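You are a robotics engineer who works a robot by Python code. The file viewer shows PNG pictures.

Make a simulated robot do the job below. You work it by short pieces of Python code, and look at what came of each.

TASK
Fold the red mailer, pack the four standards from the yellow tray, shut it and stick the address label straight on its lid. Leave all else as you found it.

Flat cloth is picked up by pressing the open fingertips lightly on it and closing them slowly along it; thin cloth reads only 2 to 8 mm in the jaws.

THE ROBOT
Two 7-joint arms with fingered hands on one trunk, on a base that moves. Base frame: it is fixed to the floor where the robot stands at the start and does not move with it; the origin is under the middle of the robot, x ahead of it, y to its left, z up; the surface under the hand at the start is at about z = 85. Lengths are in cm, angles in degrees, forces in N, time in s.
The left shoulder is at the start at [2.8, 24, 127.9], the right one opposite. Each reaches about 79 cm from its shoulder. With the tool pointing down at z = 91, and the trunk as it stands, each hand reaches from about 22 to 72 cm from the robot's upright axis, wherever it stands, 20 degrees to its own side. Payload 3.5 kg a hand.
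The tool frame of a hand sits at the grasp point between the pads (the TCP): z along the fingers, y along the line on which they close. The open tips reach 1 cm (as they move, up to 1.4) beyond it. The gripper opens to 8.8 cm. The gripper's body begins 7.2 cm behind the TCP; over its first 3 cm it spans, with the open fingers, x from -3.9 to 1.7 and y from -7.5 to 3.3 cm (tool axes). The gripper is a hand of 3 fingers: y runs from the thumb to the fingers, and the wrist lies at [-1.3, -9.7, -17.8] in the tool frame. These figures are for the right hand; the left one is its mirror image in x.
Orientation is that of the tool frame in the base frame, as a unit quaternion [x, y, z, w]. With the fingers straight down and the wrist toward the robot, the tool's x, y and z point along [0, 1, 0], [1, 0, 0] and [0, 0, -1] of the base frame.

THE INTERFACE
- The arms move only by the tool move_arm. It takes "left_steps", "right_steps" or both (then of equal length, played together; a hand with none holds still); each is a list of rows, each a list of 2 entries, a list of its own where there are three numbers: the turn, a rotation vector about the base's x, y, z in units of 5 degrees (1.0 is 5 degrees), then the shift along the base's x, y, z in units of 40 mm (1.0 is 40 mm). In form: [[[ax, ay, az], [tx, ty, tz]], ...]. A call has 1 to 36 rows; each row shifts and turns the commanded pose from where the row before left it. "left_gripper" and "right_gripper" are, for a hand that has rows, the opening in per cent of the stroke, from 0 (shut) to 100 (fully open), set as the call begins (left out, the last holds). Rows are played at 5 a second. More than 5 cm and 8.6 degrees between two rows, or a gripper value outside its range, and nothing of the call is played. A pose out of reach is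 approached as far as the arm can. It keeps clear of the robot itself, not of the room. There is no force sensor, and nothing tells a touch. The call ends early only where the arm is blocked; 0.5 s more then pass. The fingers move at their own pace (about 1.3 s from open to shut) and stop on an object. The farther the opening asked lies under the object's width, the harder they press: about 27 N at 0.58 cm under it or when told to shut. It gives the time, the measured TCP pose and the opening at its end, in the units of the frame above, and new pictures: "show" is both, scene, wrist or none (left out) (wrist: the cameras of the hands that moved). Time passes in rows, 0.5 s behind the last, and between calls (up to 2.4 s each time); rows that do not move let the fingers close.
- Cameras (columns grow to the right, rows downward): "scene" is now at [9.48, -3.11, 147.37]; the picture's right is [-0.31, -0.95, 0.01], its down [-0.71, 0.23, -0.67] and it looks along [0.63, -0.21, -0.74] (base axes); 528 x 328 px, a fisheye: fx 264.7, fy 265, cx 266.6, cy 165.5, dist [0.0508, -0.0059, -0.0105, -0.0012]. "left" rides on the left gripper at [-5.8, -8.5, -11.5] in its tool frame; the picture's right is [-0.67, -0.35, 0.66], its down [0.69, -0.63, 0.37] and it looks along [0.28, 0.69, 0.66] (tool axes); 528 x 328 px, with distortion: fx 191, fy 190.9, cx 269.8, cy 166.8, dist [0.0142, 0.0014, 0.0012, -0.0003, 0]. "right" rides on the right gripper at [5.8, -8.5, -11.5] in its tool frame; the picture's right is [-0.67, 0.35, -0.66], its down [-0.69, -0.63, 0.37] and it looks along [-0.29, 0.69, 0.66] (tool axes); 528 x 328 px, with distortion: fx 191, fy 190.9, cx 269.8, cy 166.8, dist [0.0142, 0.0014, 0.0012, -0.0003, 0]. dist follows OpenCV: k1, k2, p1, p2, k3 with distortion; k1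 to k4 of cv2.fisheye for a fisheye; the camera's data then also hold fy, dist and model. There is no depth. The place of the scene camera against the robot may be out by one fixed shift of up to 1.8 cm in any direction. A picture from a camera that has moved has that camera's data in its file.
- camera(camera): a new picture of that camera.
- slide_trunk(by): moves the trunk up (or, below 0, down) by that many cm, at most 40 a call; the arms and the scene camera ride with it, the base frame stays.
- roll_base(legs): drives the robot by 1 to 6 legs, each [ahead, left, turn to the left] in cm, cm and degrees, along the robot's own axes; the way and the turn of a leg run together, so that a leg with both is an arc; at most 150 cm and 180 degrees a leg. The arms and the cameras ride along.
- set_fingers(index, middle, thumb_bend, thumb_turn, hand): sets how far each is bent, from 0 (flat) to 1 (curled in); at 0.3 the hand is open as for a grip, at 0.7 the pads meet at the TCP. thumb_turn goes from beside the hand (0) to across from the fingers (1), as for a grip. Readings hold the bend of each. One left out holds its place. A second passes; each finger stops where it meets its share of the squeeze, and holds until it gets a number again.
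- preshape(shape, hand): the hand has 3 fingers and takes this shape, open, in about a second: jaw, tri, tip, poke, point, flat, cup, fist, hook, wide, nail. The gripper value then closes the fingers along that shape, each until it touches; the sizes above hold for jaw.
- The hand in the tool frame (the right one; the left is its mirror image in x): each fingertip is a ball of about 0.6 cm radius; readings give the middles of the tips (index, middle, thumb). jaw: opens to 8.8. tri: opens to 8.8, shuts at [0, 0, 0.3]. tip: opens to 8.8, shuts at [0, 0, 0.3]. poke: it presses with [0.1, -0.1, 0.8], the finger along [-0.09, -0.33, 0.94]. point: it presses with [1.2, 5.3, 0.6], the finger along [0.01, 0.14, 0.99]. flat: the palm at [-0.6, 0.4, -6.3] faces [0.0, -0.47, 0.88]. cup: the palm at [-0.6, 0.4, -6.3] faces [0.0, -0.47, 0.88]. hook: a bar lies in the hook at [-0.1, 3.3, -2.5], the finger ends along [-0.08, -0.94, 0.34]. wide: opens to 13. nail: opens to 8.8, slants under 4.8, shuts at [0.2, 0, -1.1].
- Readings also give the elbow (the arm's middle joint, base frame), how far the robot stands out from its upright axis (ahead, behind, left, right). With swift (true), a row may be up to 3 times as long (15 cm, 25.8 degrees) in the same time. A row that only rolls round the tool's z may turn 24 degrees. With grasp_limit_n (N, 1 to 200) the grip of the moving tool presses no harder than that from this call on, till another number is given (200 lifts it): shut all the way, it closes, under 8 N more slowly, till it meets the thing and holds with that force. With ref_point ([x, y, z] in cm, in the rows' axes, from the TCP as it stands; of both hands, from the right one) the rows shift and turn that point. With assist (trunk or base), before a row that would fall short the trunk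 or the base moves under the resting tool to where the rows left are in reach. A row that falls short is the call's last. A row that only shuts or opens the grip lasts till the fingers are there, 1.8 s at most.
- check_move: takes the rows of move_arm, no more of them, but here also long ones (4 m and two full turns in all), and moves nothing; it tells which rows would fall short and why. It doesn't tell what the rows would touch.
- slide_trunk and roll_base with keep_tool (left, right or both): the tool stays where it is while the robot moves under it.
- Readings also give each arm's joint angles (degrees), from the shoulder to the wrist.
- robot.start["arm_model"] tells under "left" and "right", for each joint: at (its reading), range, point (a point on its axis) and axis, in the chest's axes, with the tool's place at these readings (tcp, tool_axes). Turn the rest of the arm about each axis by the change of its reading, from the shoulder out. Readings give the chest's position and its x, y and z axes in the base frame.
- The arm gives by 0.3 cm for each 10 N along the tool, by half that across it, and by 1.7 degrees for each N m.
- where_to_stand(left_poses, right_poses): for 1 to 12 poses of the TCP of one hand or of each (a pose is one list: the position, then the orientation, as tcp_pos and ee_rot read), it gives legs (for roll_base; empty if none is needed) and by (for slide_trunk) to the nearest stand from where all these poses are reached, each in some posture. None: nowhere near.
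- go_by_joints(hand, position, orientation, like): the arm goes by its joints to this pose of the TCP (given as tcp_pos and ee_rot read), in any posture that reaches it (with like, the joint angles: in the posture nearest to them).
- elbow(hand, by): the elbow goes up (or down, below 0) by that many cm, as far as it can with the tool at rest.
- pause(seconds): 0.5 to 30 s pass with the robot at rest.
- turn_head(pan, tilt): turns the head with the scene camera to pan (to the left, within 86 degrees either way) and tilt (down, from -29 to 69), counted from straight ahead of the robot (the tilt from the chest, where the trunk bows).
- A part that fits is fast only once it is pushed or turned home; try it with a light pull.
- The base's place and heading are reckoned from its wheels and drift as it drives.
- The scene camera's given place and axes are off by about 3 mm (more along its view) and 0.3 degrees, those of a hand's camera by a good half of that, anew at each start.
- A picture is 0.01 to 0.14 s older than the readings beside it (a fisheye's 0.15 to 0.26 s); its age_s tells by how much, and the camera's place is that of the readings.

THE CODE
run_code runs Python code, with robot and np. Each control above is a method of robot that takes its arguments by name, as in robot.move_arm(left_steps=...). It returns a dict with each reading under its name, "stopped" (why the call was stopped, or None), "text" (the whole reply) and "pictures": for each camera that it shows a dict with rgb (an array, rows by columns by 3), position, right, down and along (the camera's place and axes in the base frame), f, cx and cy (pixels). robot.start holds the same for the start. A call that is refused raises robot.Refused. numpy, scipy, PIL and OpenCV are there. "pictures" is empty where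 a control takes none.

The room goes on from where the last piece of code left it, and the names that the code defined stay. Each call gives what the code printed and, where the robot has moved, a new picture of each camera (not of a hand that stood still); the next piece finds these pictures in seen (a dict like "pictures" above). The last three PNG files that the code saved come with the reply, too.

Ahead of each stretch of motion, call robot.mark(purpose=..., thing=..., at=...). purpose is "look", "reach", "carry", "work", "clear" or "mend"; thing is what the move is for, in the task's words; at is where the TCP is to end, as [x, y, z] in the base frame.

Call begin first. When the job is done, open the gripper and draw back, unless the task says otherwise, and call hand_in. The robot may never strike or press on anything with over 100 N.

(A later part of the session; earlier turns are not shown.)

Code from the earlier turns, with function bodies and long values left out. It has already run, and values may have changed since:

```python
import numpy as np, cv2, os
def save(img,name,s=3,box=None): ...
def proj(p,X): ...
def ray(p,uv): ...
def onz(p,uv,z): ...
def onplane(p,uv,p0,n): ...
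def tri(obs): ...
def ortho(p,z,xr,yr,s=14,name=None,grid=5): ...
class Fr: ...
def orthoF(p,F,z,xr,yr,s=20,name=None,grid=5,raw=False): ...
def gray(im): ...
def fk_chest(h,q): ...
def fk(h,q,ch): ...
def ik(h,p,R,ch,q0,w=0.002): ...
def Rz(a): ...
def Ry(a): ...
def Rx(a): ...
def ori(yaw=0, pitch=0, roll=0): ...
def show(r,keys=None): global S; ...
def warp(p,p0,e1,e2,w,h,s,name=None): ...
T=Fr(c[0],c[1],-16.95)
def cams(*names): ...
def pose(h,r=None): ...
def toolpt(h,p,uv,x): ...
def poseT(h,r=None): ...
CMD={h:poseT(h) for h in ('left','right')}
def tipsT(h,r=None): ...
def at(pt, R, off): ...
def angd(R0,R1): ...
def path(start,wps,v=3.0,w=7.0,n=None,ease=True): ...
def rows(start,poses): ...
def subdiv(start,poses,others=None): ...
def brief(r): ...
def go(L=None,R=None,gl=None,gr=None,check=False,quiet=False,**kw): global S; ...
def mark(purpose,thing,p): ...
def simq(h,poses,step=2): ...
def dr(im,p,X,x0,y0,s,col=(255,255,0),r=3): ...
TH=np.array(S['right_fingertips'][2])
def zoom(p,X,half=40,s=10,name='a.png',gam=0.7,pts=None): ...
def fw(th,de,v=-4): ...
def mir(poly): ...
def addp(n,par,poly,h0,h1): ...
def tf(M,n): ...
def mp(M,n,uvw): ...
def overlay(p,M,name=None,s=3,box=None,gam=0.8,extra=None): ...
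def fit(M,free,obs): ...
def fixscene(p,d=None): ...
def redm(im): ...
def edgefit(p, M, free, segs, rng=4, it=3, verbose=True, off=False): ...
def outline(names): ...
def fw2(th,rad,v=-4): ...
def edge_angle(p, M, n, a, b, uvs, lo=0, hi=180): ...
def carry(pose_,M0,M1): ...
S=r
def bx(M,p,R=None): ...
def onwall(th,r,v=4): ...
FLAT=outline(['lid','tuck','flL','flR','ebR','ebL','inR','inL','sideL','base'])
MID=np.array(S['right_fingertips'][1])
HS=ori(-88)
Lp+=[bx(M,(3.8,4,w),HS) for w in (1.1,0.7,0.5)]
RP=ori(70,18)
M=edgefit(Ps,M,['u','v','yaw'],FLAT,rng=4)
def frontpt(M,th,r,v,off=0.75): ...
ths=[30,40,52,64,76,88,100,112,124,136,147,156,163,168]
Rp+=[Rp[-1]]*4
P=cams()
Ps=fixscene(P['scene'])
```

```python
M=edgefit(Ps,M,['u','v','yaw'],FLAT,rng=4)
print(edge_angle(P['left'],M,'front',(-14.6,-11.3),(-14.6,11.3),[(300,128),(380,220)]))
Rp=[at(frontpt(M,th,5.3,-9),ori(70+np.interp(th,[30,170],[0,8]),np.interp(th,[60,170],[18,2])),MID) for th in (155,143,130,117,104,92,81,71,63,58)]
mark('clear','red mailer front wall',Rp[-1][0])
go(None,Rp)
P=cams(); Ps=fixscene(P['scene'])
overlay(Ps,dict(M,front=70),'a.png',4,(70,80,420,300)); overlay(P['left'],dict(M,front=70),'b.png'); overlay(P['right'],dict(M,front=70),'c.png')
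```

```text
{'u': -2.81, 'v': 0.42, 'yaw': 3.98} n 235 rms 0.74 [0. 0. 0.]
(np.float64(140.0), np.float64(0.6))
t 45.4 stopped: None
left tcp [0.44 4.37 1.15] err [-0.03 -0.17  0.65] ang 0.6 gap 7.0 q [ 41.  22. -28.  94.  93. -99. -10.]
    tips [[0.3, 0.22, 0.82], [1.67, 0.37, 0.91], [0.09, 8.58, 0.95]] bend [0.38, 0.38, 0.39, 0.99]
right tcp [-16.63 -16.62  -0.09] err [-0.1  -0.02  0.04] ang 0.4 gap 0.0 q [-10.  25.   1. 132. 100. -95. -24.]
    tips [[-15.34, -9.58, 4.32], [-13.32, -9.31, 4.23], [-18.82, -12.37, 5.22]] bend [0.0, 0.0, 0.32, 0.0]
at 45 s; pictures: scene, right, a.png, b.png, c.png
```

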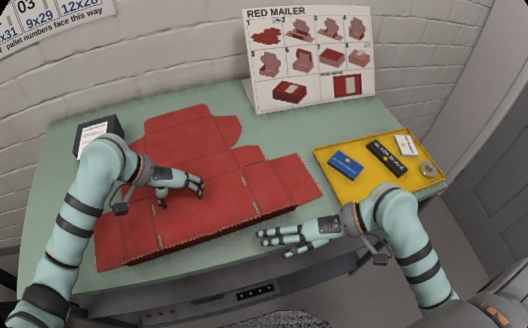

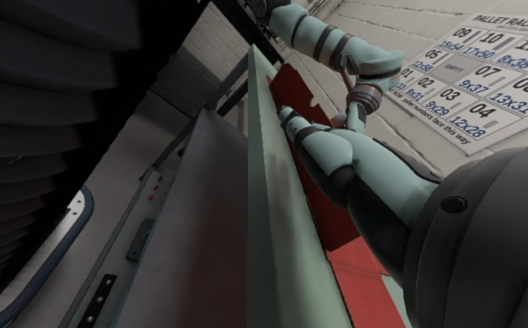

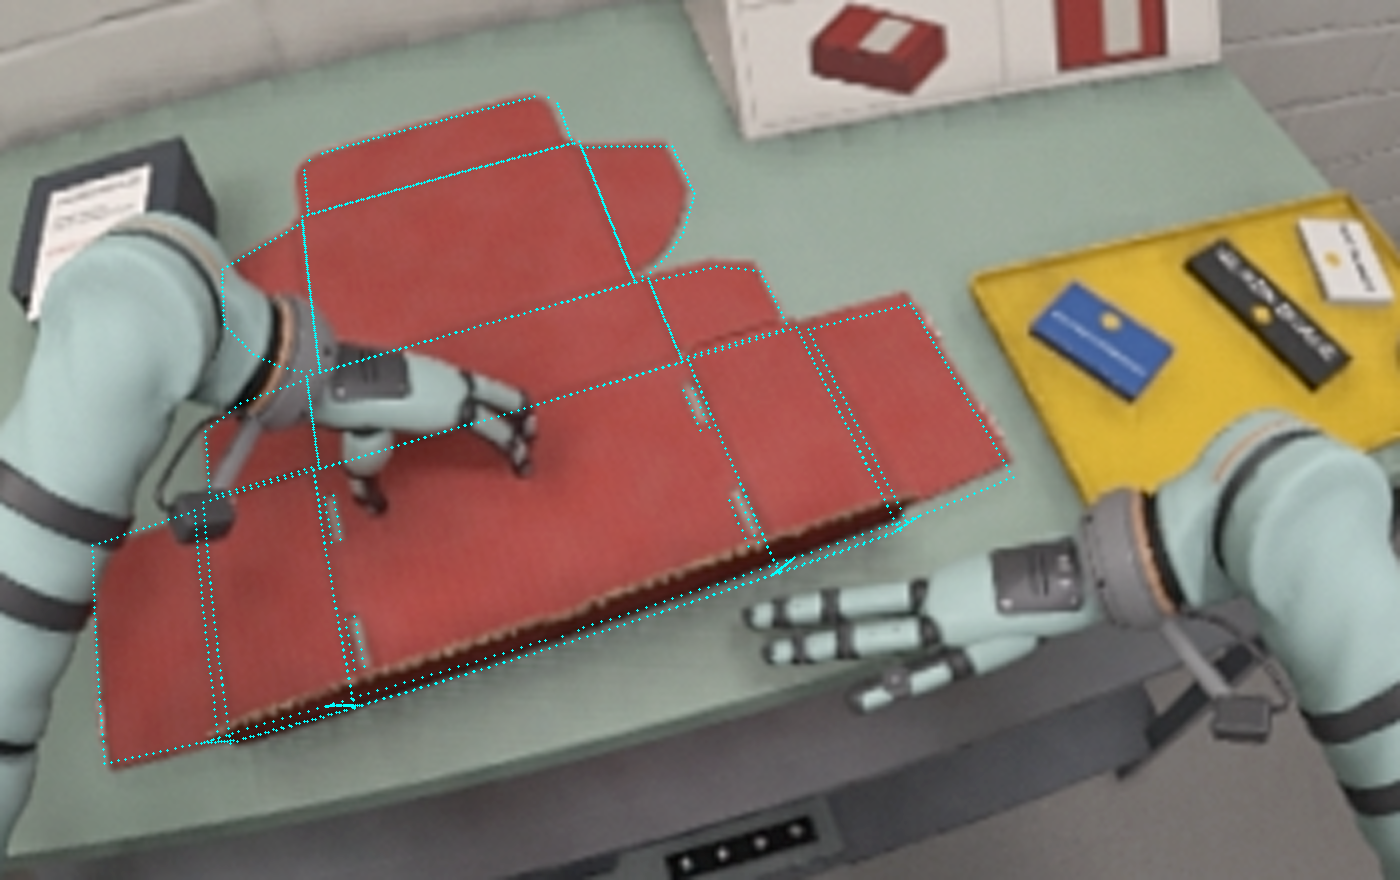

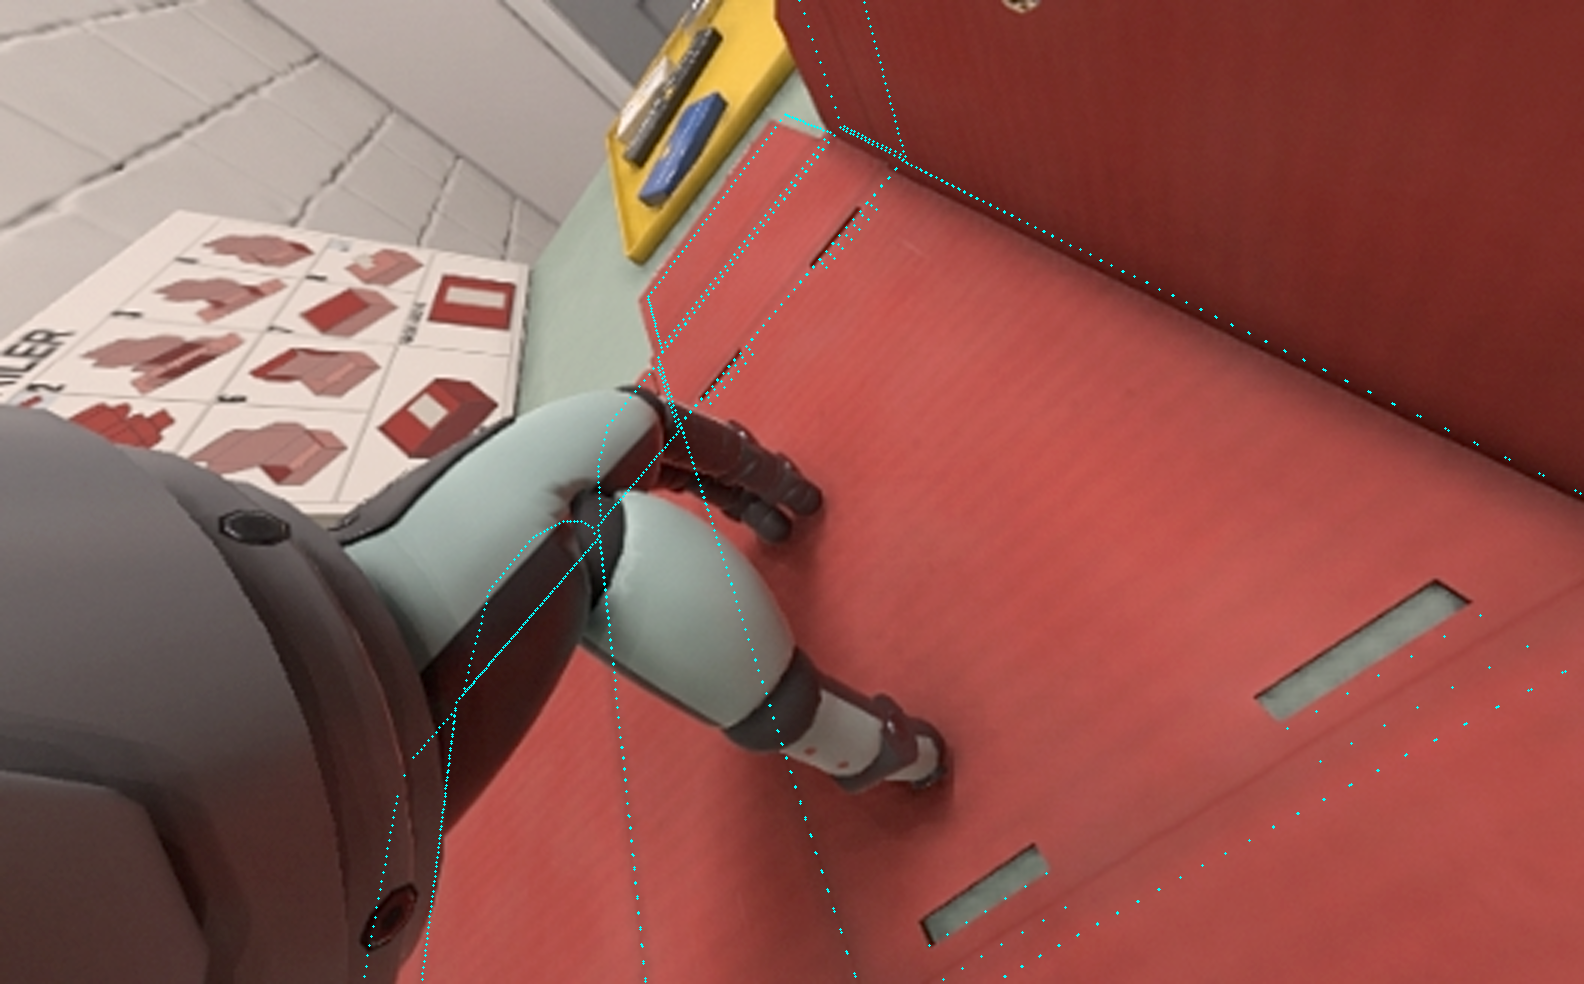

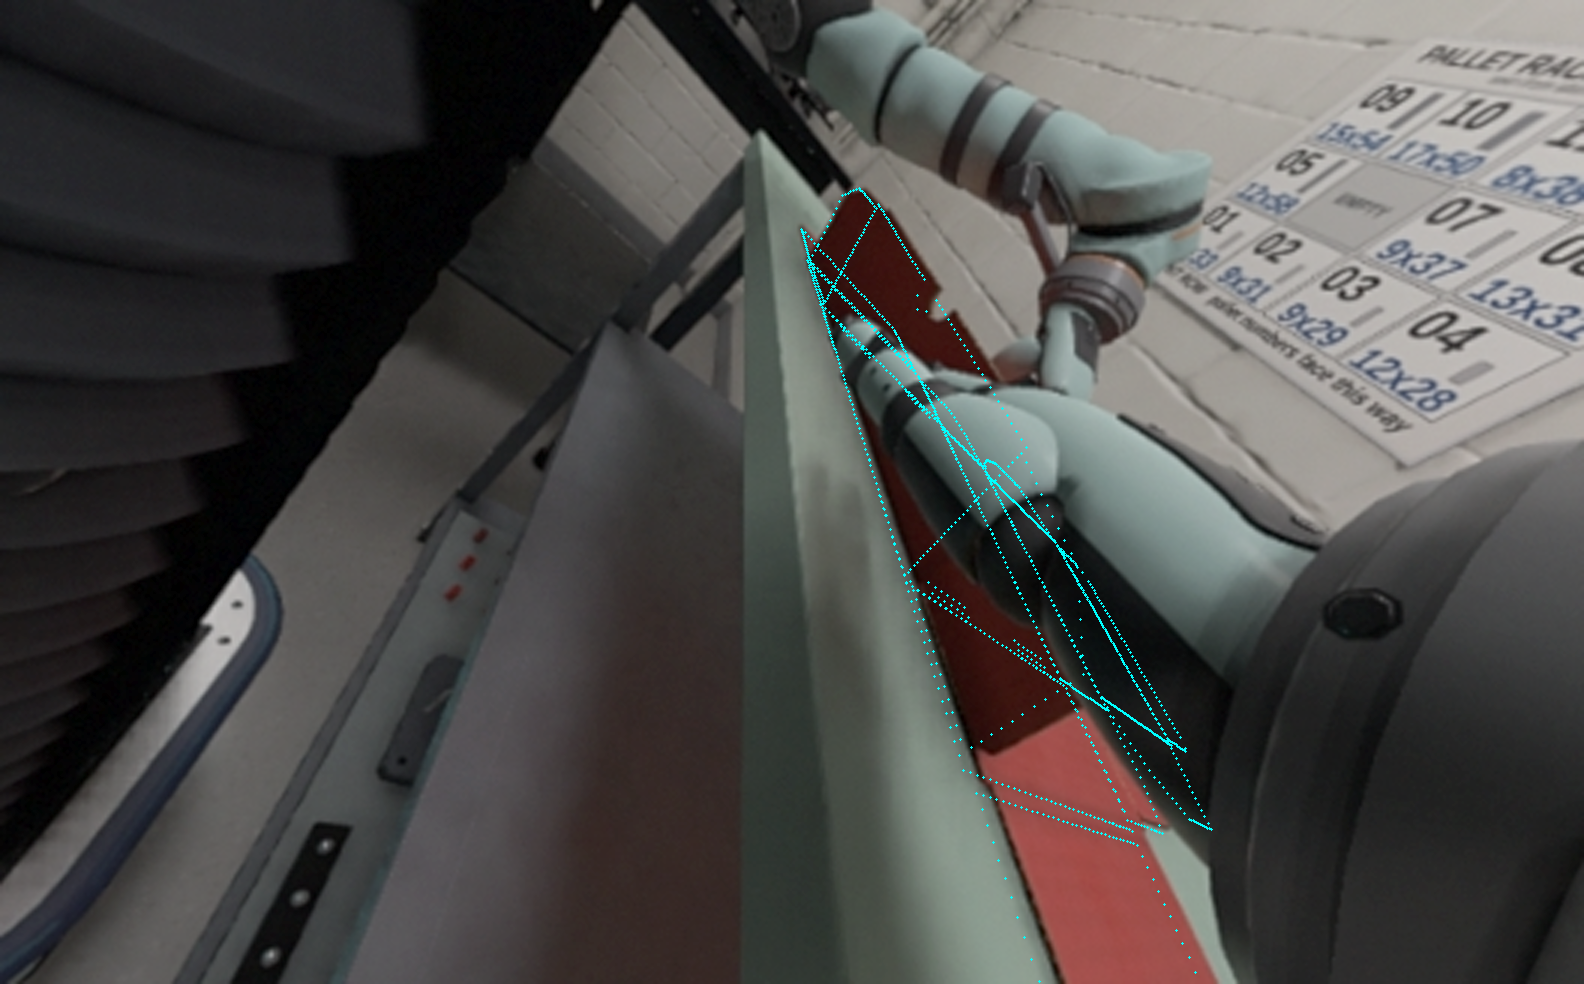

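```python
M.update(front=77,yaw=5.2,u=-2.5)
M=edgefit(Ps,M,['u','v','yaw'],FLAT,rng=5)
print(edge_angle(Ps,M,'front',(-14.6,-11.3),(-14.6,11.3),[(70+450/4,80+650/4),(70+700/4,80+567/4)]))
Mt=dict(M,u=-10.6,v=0.3,yaw=0.0)
HS=ori(-86.5)
hook=(-7.5-0.3+0.75+0.25,0,1.8)
Lp=path(CMD['left'],[bx(M,(2.8,3.6,2.0),HS),bx(M,(-4,0.3,2.0),HS),bx(M,hook,HS),bx(Mt,hook,HS)],v=1.5)
Lp+=path(Lp[-1],[bx(Mt,(-3.5,3,2.2),HS),bx(Mt,(-1,5,1.7),HS)],v=2.2)+[bx(Mt,(-1,5,w),HS) for w in (1.1,0.65)]
Rp=path(CMD['right'],[((-17,-19,5.5),ori(74,14)),((-11,-22,8.5),ori(82,8)),((0.3,-20,6.0),ori(90,1))],v=2.0)
go(Lp,Rp,check=True)
mark('carry','red mailer',Lp[-1][0])
go(Lp,Rp)
r=robot.preshape(shape='nail',hand='right'); S=r
P=cams(); Ps=fixscene(P['scene'])
M=edgefit(Ps,Mt,['u','v','yaw'],FLAT,rng=5)
overlay(Ps,M,'a.png',4,(70,80,420,320)); overlay(P['left'],M,'b.png'); overlay(P['right'],M,'c.png')
```

```text
{'u': -2.5, 'v': 0.2, 'yaw': 5.45} n 245 rms 0.85 [0. 0. 0.]
(np.float64(74.5), np.float64(0.3))
left 23 rows; max step 2.0 cm 2.1 deg
right 23 rows; max step 2.7 cm 3.0 deg
every row is in reach
left fingertips at the last pose, as now bent (base frame): [[42.0, -27.5, 85.4], [43.3, -27.8, 85.5], [44.4, -19.5, 85.6]]
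right fingertips at the last pose, as now bent (base frame): [[48.7, -43.3, 93.3], [50.8, -43.1, 92.9], [45.4, -45.8, 95.3]]
t 50.3 stopped: None
left tcp [-11.5    5.29   1.15] err [ 0.1  -0.01  0.5 ] ang 0.3 gap 6.93 q [  27.   28.  -32.  121.   90. -102.    5.]
    tips [[-11.72, 1.15, 0.8], [-10.34, 1.42, 0.85], [-11.78, 9.5, 0.97]] bend [0.38, 0.39, 0.39, 0.98]
right tcp [  0.21 -19.94   6.22] err [-0.09  0.06  0.22] ang 0.5 gap 0.0 q [  36.   41.  -14.   98.  120. -112.  -18.]
    tips [[-0.79, -11.89, 8.42], [1.05, -11.06, 8.09], [-3.23, -15.22, 10.34]] bend [0.0, 0.0, 0.32, 0.0]
{'u': -10.74, 'v': 0.35, 'yaw': 1.39} n 239 rms 1.12 [0. 0. 0.]
at 51 s; pictures: scene, right, left, a.png, b.png, c.png
```

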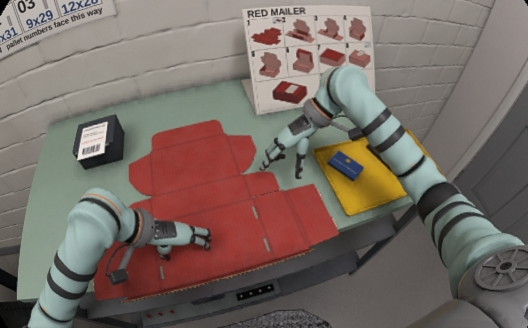

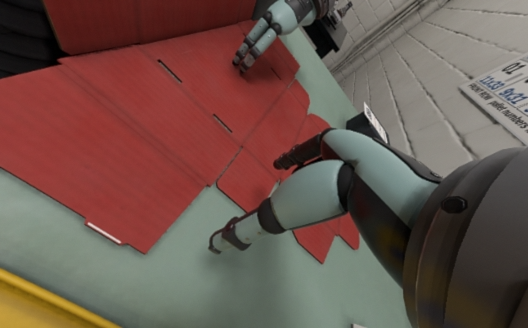

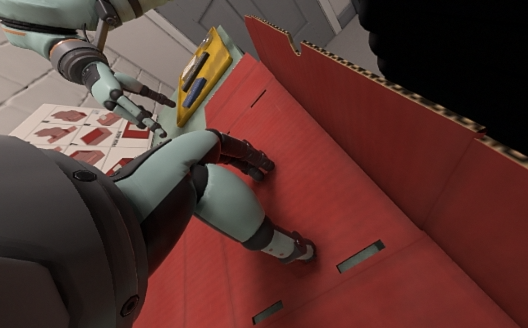

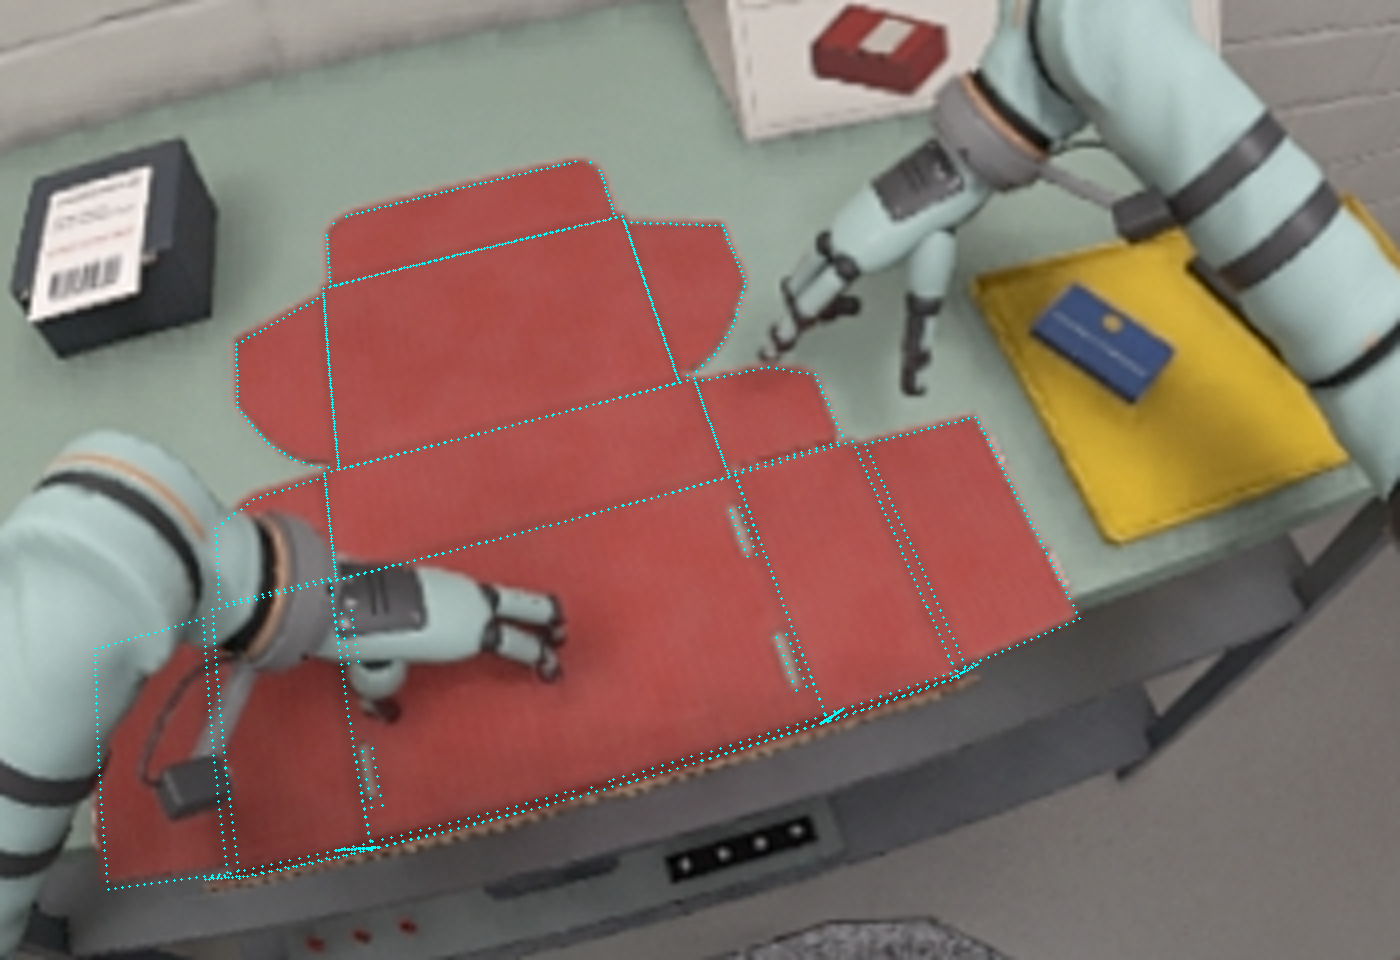

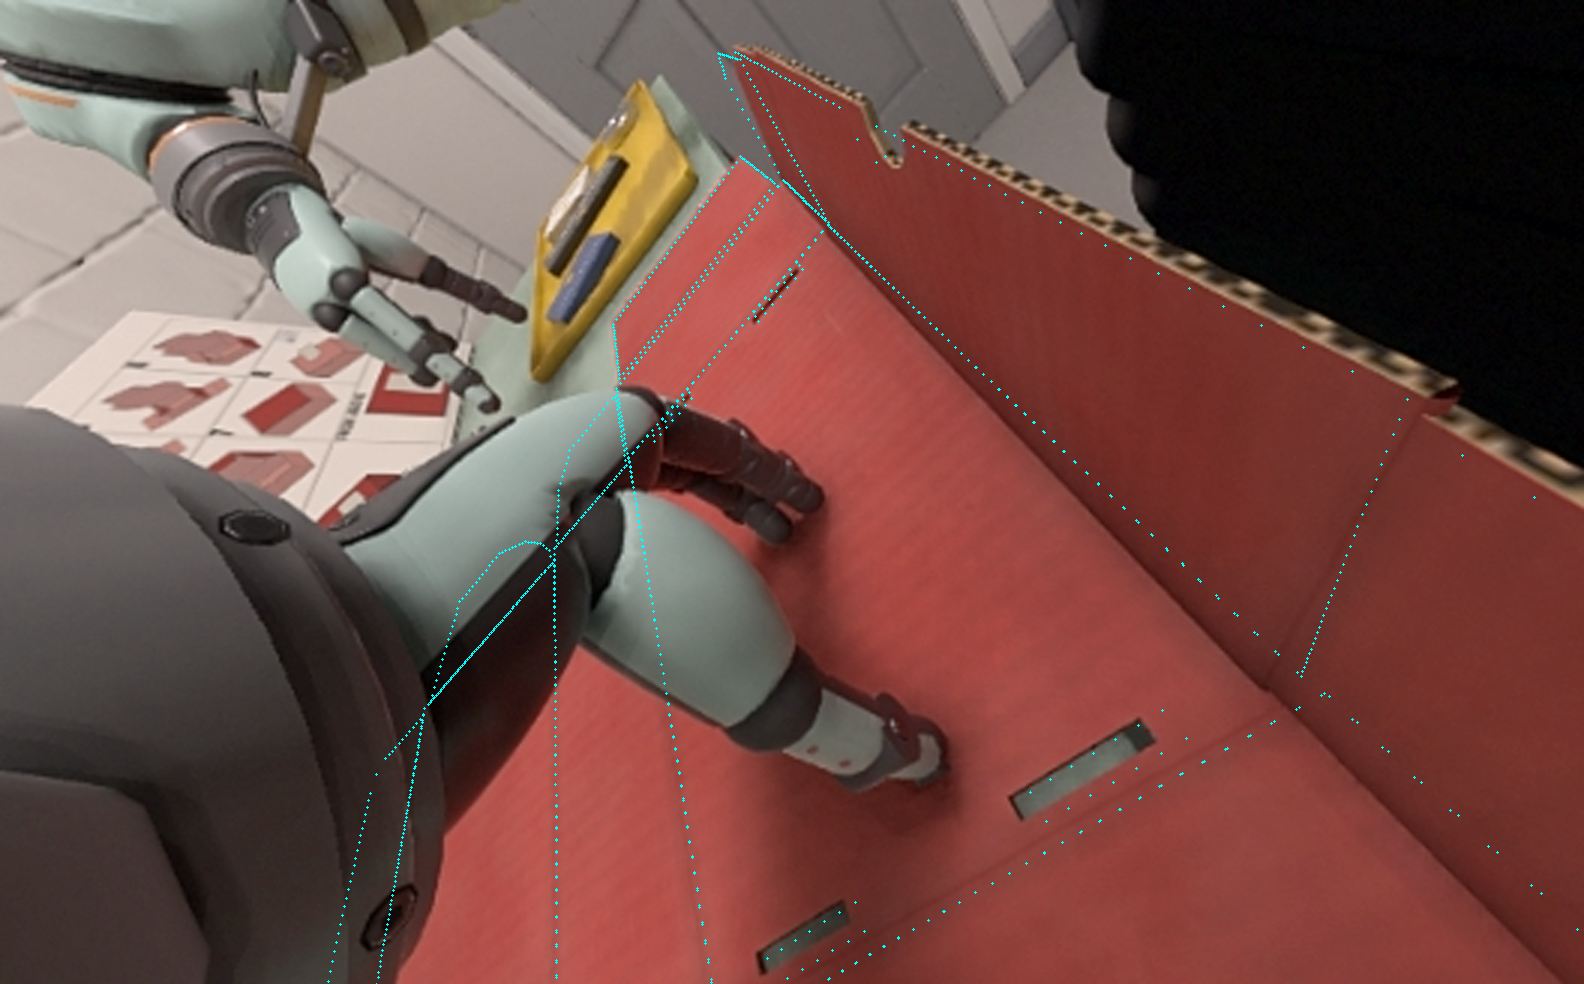

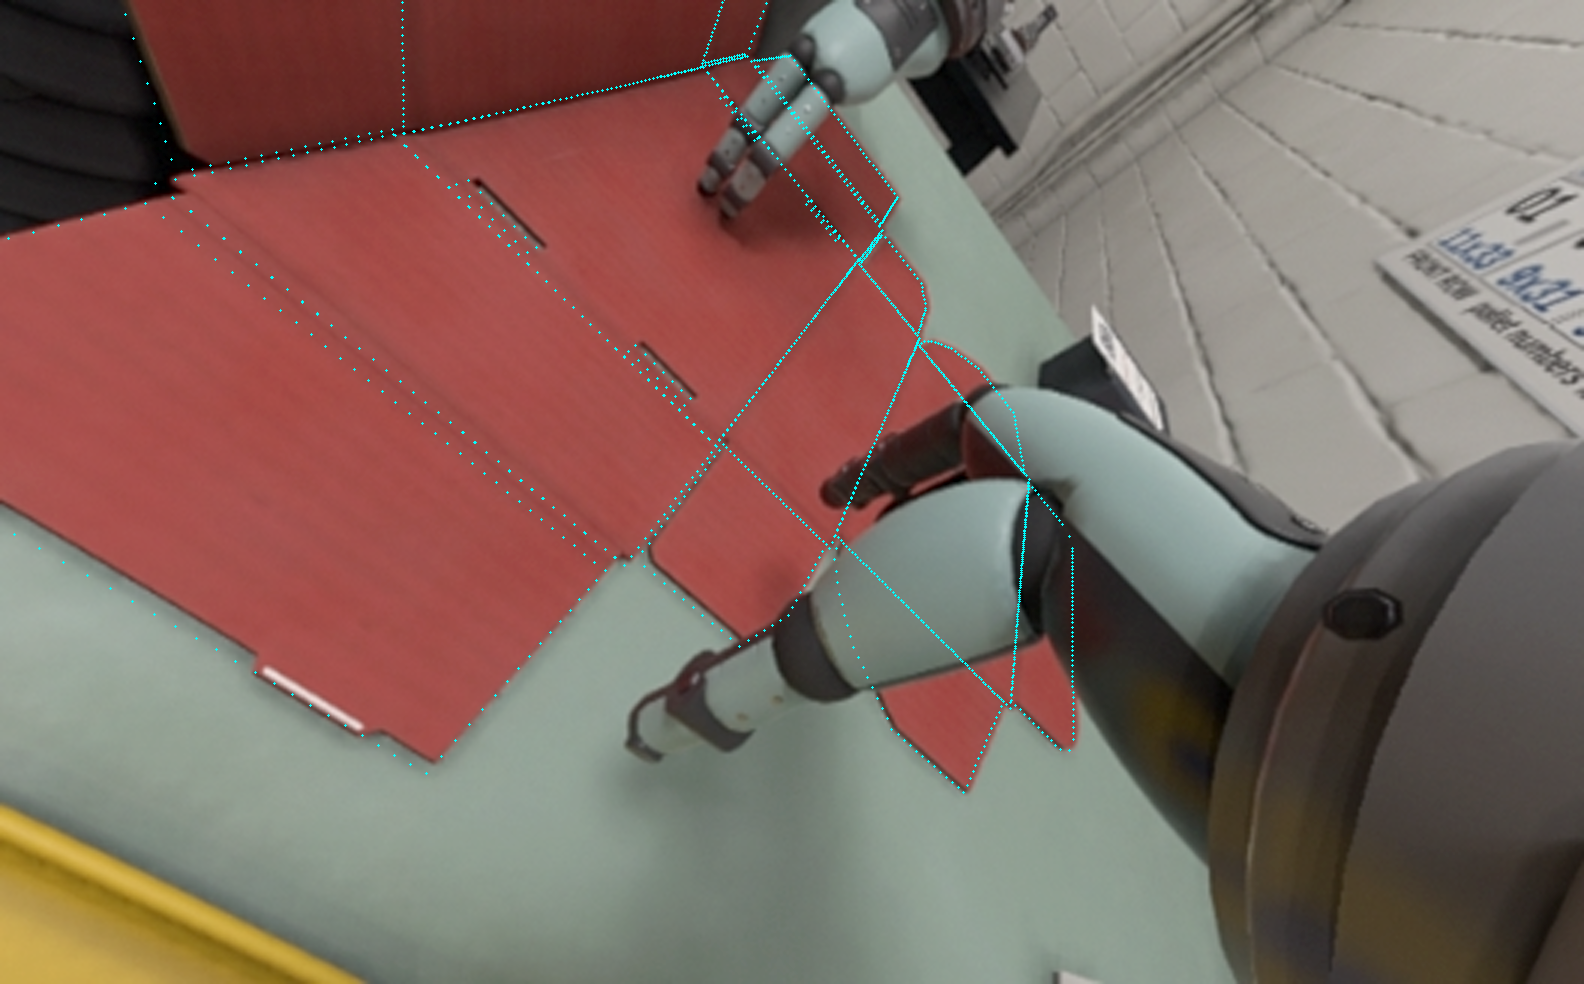

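```python
P=cams('right')
orthoF(P['right'],T,0.2,(-10,8),(-28,-4),50,'a.png',grid=1)
print(mp(M,'ebR',[(10.5,-18.3),(10.5,-11.3)]))
```

```text
[[  0.21 -17.69   0.1 ]
 [  0.04 -10.7    0.1 ]]
at 51 s; pictures: a.png
```

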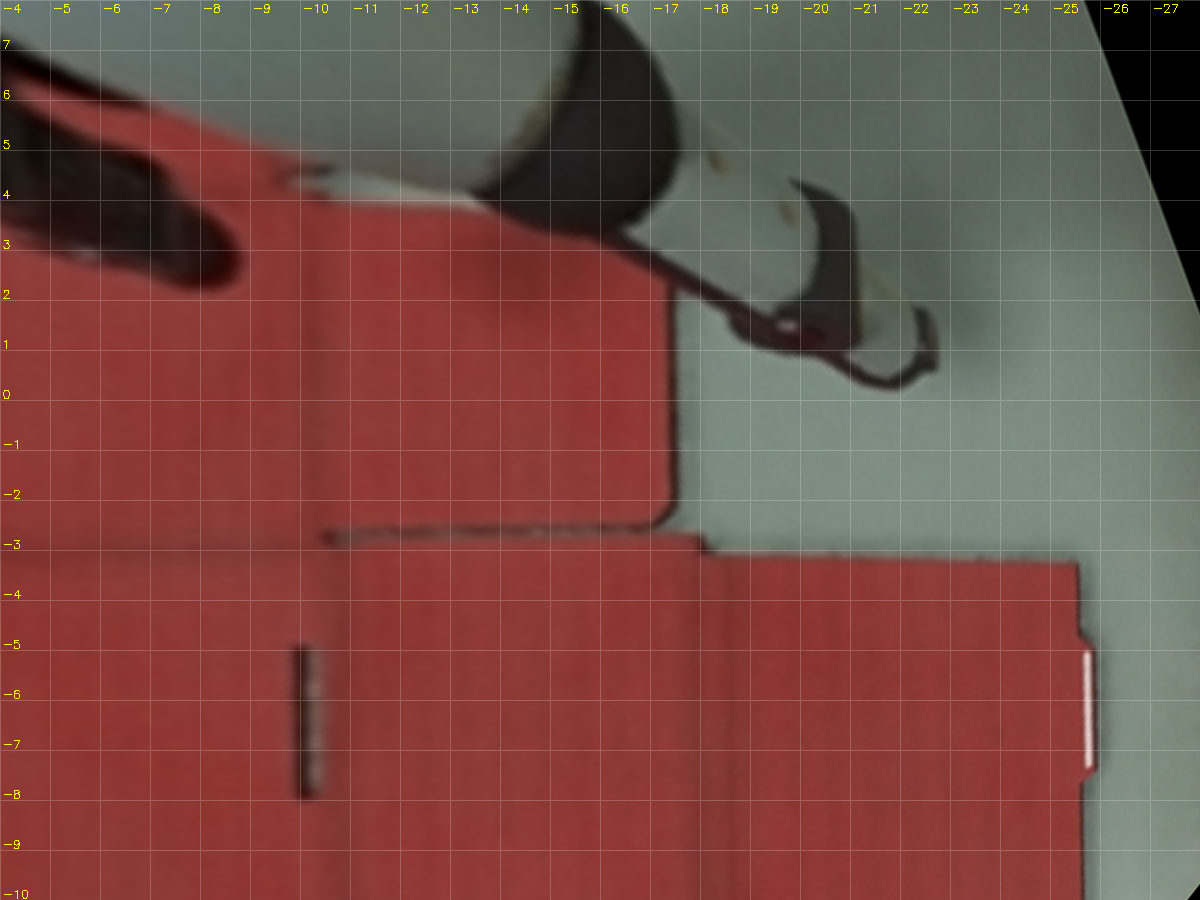

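```python
RE=ori(91.4,1)
def earpt(ph,r,u=0.2,c=-10.35):
    a=np.radians(ph); n=np.array([-np.sin(a),-np.cos(a)])
    q=np.array([c-r*np.cos(a),0.12+r*np.sin(a)])+0.12*n+np.array([-0.42,0.5+0.1*np.sin(a)])
    return np.array([u,q[0],q[1]])
Rp=path(CMD['right'],[at((0.2,-18.5,3.2),RE,TH)],n=5)
Lp=[bx(Mt,(-1,5,0.5),HS)]
mark('reach','red mailer rear right ear',at((0.2,-18.3,0.5),RE,TH)[0])
go(Lp,Rp,gr=45,quiet=True)
r=robot.set_fingers(index=0.9,hand='right'); S=r; TH=np.array(r['right_fingertips'][2]); print(TH)
TH=np.array([0.03,-2.63,-1.18])
Rp=path(CMD['right'],[at((0.2,-18.3,0.5),RE,TH)],n=4)+[at((0.2,v,0.5),RE,TH) for v in (-18.0,-17.65,-17.35,-17.15,-17.15)]
go(None,Rp)
P=cams('right'); orthoF(P['right'],T,0.2,(-10,8),(-28,-4),50,'a.png',grid=1)
```

```text
[ 0.03 -2.7  -1.09]
t 57.0 stopped: None
left tcp [-11.72   5.29   1.14] err [-0.12 -0.01  0.64] ang 0.7 gap 6.83 q [  27.   28.  -32.  121.   90. -102.    4.]
    tips [[-11.93, 1.14, 0.81], [-10.58, 1.34, 0.89], [-12.0, 9.5, 0.94]] bend [0.38, 0.39, 0.4, 0.98]
right tcp [  0.03 -14.96  -0.26] err [-0.13 -0.46  0.37] ang 0.3 gap 1.2 q [  34.   31.  -18.   93.  107. -108.  -23.]
    tips [[-0.22, -16.34, 2.91], [0.74, -15.31, 3.73], [0.11, -17.85, 0.84]] bend [0.9, 0.93, 0.38, 1.0]
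at 57 s; pictures: scene, right, a.png
```

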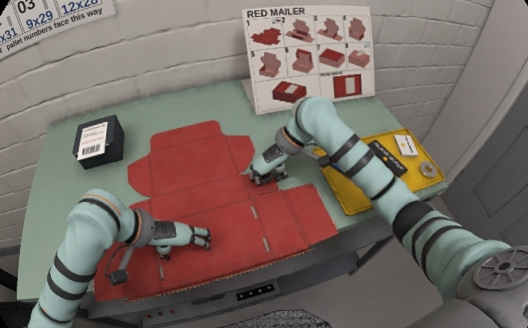

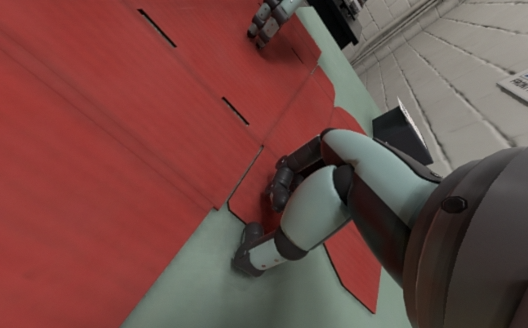

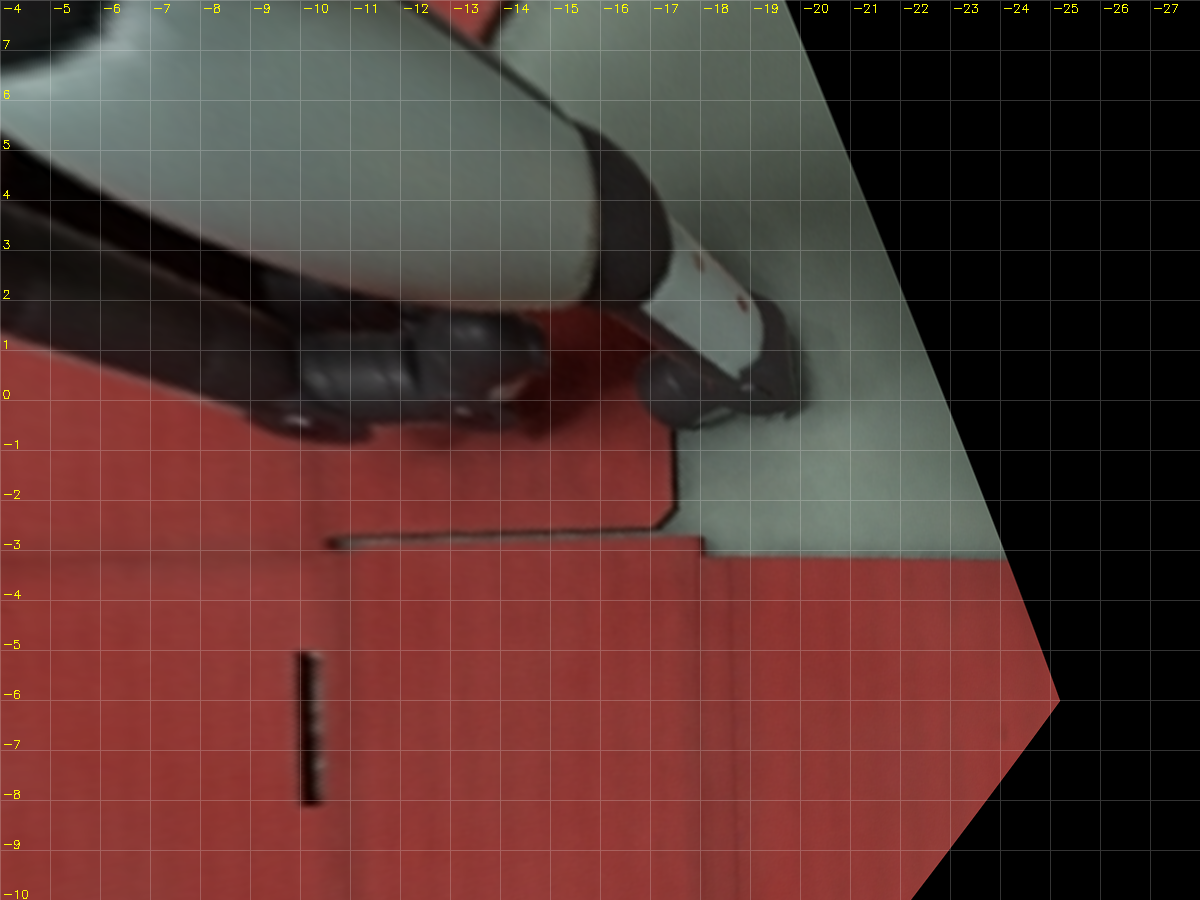

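```python
Rp=[at((0.2,-17.0,0.55),RE,TH),at((0.2,-17.0,0.62),RE,TH)]+[at(earpt(ph,r),RE,TH) for ph,r in ((3,6.3),(8,6.4),(15,6.45),(23,6.5),(32,6.55),(40,6.6))]
mark('work','red mailer rear right ear',Rp[-1][0])
go(None,Rp)
P=cams(); save(P['right']['rgb'],'b.png',7,(160,130,360,310))
```

```text
t 59.0 stopped: None
left tcp [-11.76   5.33   1.14] err [-0.16  0.03  0.64] ang 0.7 gap 6.96 q [  27.   28.  -32.  122.   90. -102.    4.]
    tips [[-11.99, 1.18, 0.82], [-10.61, 1.25, 0.89], [-12.03, 9.54, 0.93]] bend [0.38, 0.37, 0.4, 0.98]
right tcp [ -0.06 -13.55   3.84] err [-0.23 -0.3   0.14] ang 0.3 gap 1.19 q [  38.   33.  -19.   97.  111. -111.  -15.]
    tips [[-0.31, -14.94, 7.01], [0.64, -13.92, 7.83], [0.02, -16.45, 4.93]] bend [0.9, 0.93, 0.38, 1.0]
at 59 s; pictures: scene, right, b.png
```

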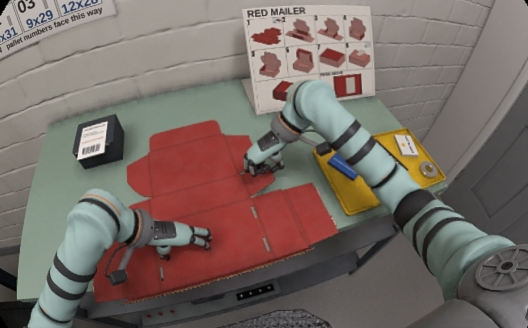

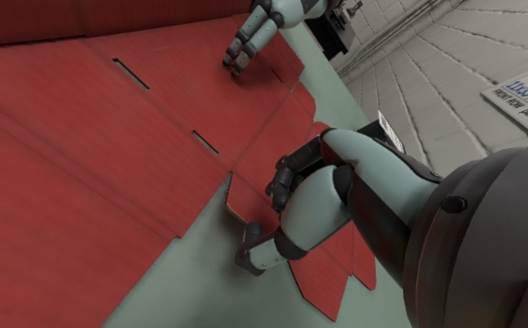

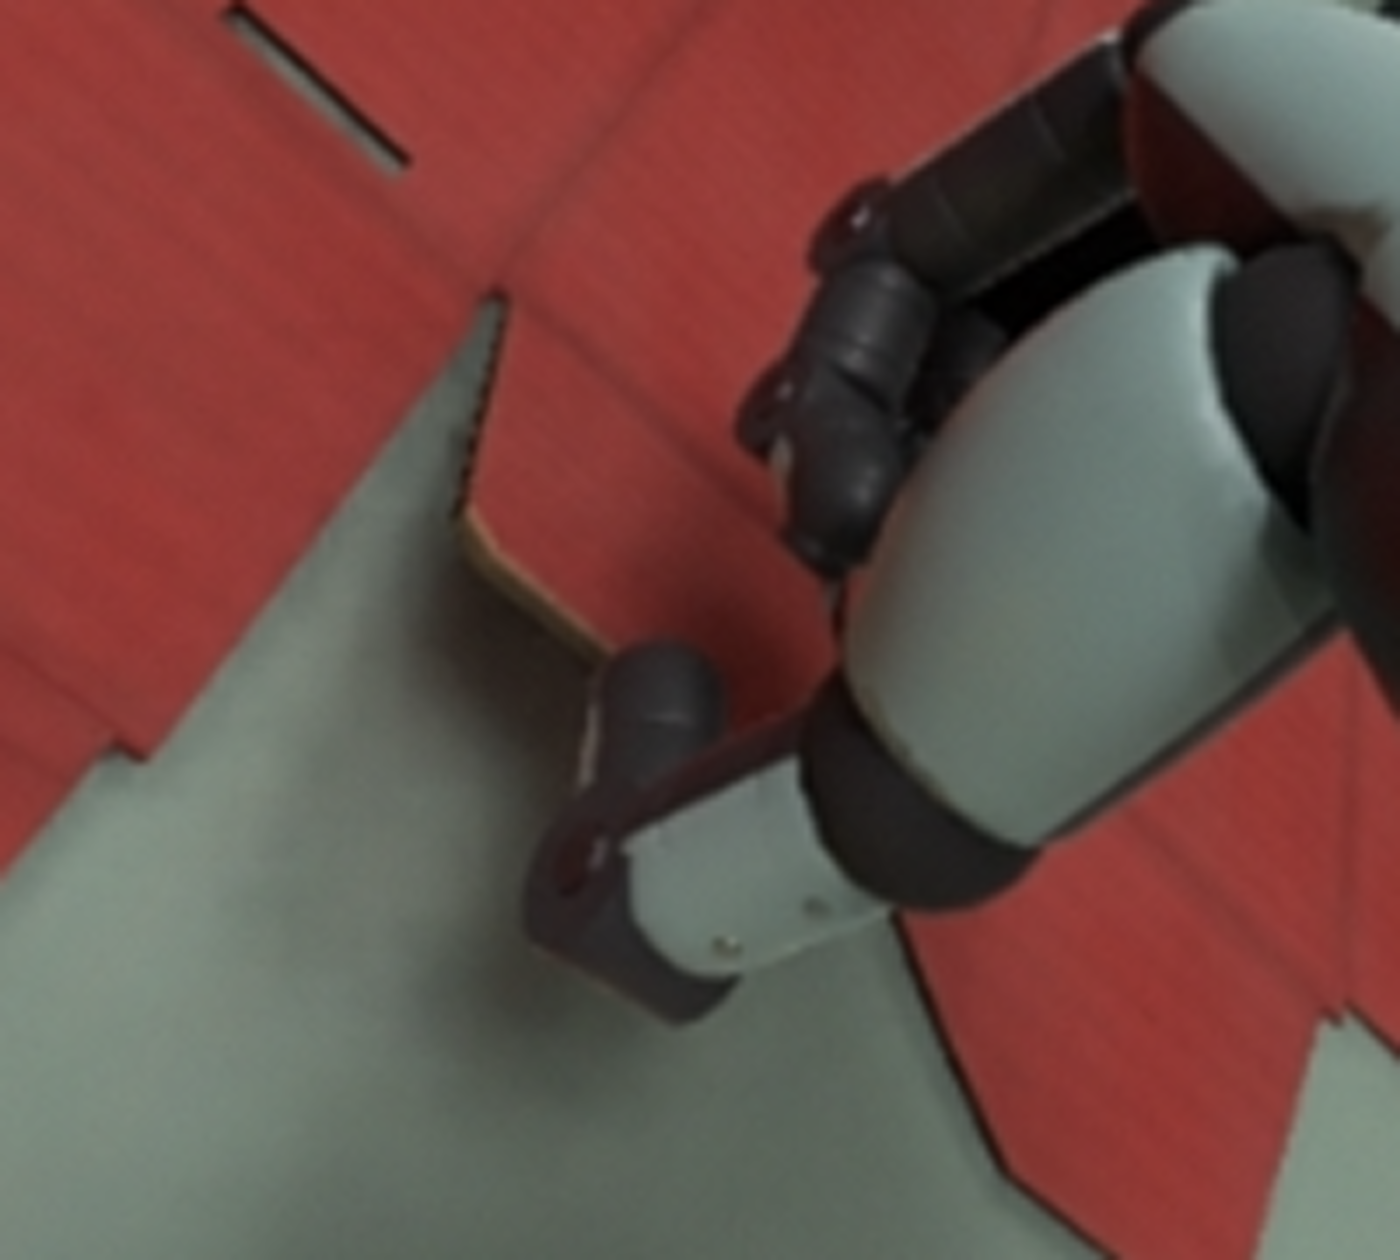

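```python
phs=[50,61,72,83,94,105,116,126,135,143,149,152]
rs=np.interp(phs,[40,80,100,130],[6.6,6.6,6.3,5.7])
Rp=[at(earpt(ph,r),RE,TH) for ph,r in zip(phs,rs)]
mark('work','red mailer rear right ear',Rp[-1][0])
go(None,Rp)
P=cams(); Ps=fixscene(P['scene'])
Mr=dict(M,v=M['v']+0.33,ebR=145)
overlay(P['right'],Mr,'b.png'); overlay(P['left'],dict(M,ebR=145),'c.png')
```

```text
t 61.9 stopped: None
left tcp [-11.75   5.3    1.13] err [-0.15  0.    0.63] ang 0.8 gap 6.9 q [  27.   28.  -32.  122.   90. -102.    4.]
    tips [[-11.97, 1.15, 0.82], [-10.6, 1.22, 0.89], [-12.01, 9.51, 0.91]] bend [0.38, 0.37, 0.4, 0.98]
right tcp [-0.03 -3.12  2.55] err [-0.2   0.02  0.24] ang 0.3 gap 0.99 q [  43.   21.  -27.   93.   99. -105.  -12.]
    tips [[-0.28, -4.51, 5.72], [0.67, -3.48, 6.54], [0.0, -5.88, 3.62]] bend [0.9, 0.93, 0.39, 1.0]
at 62 s; pictures: scene, right, b.png, c.png
```

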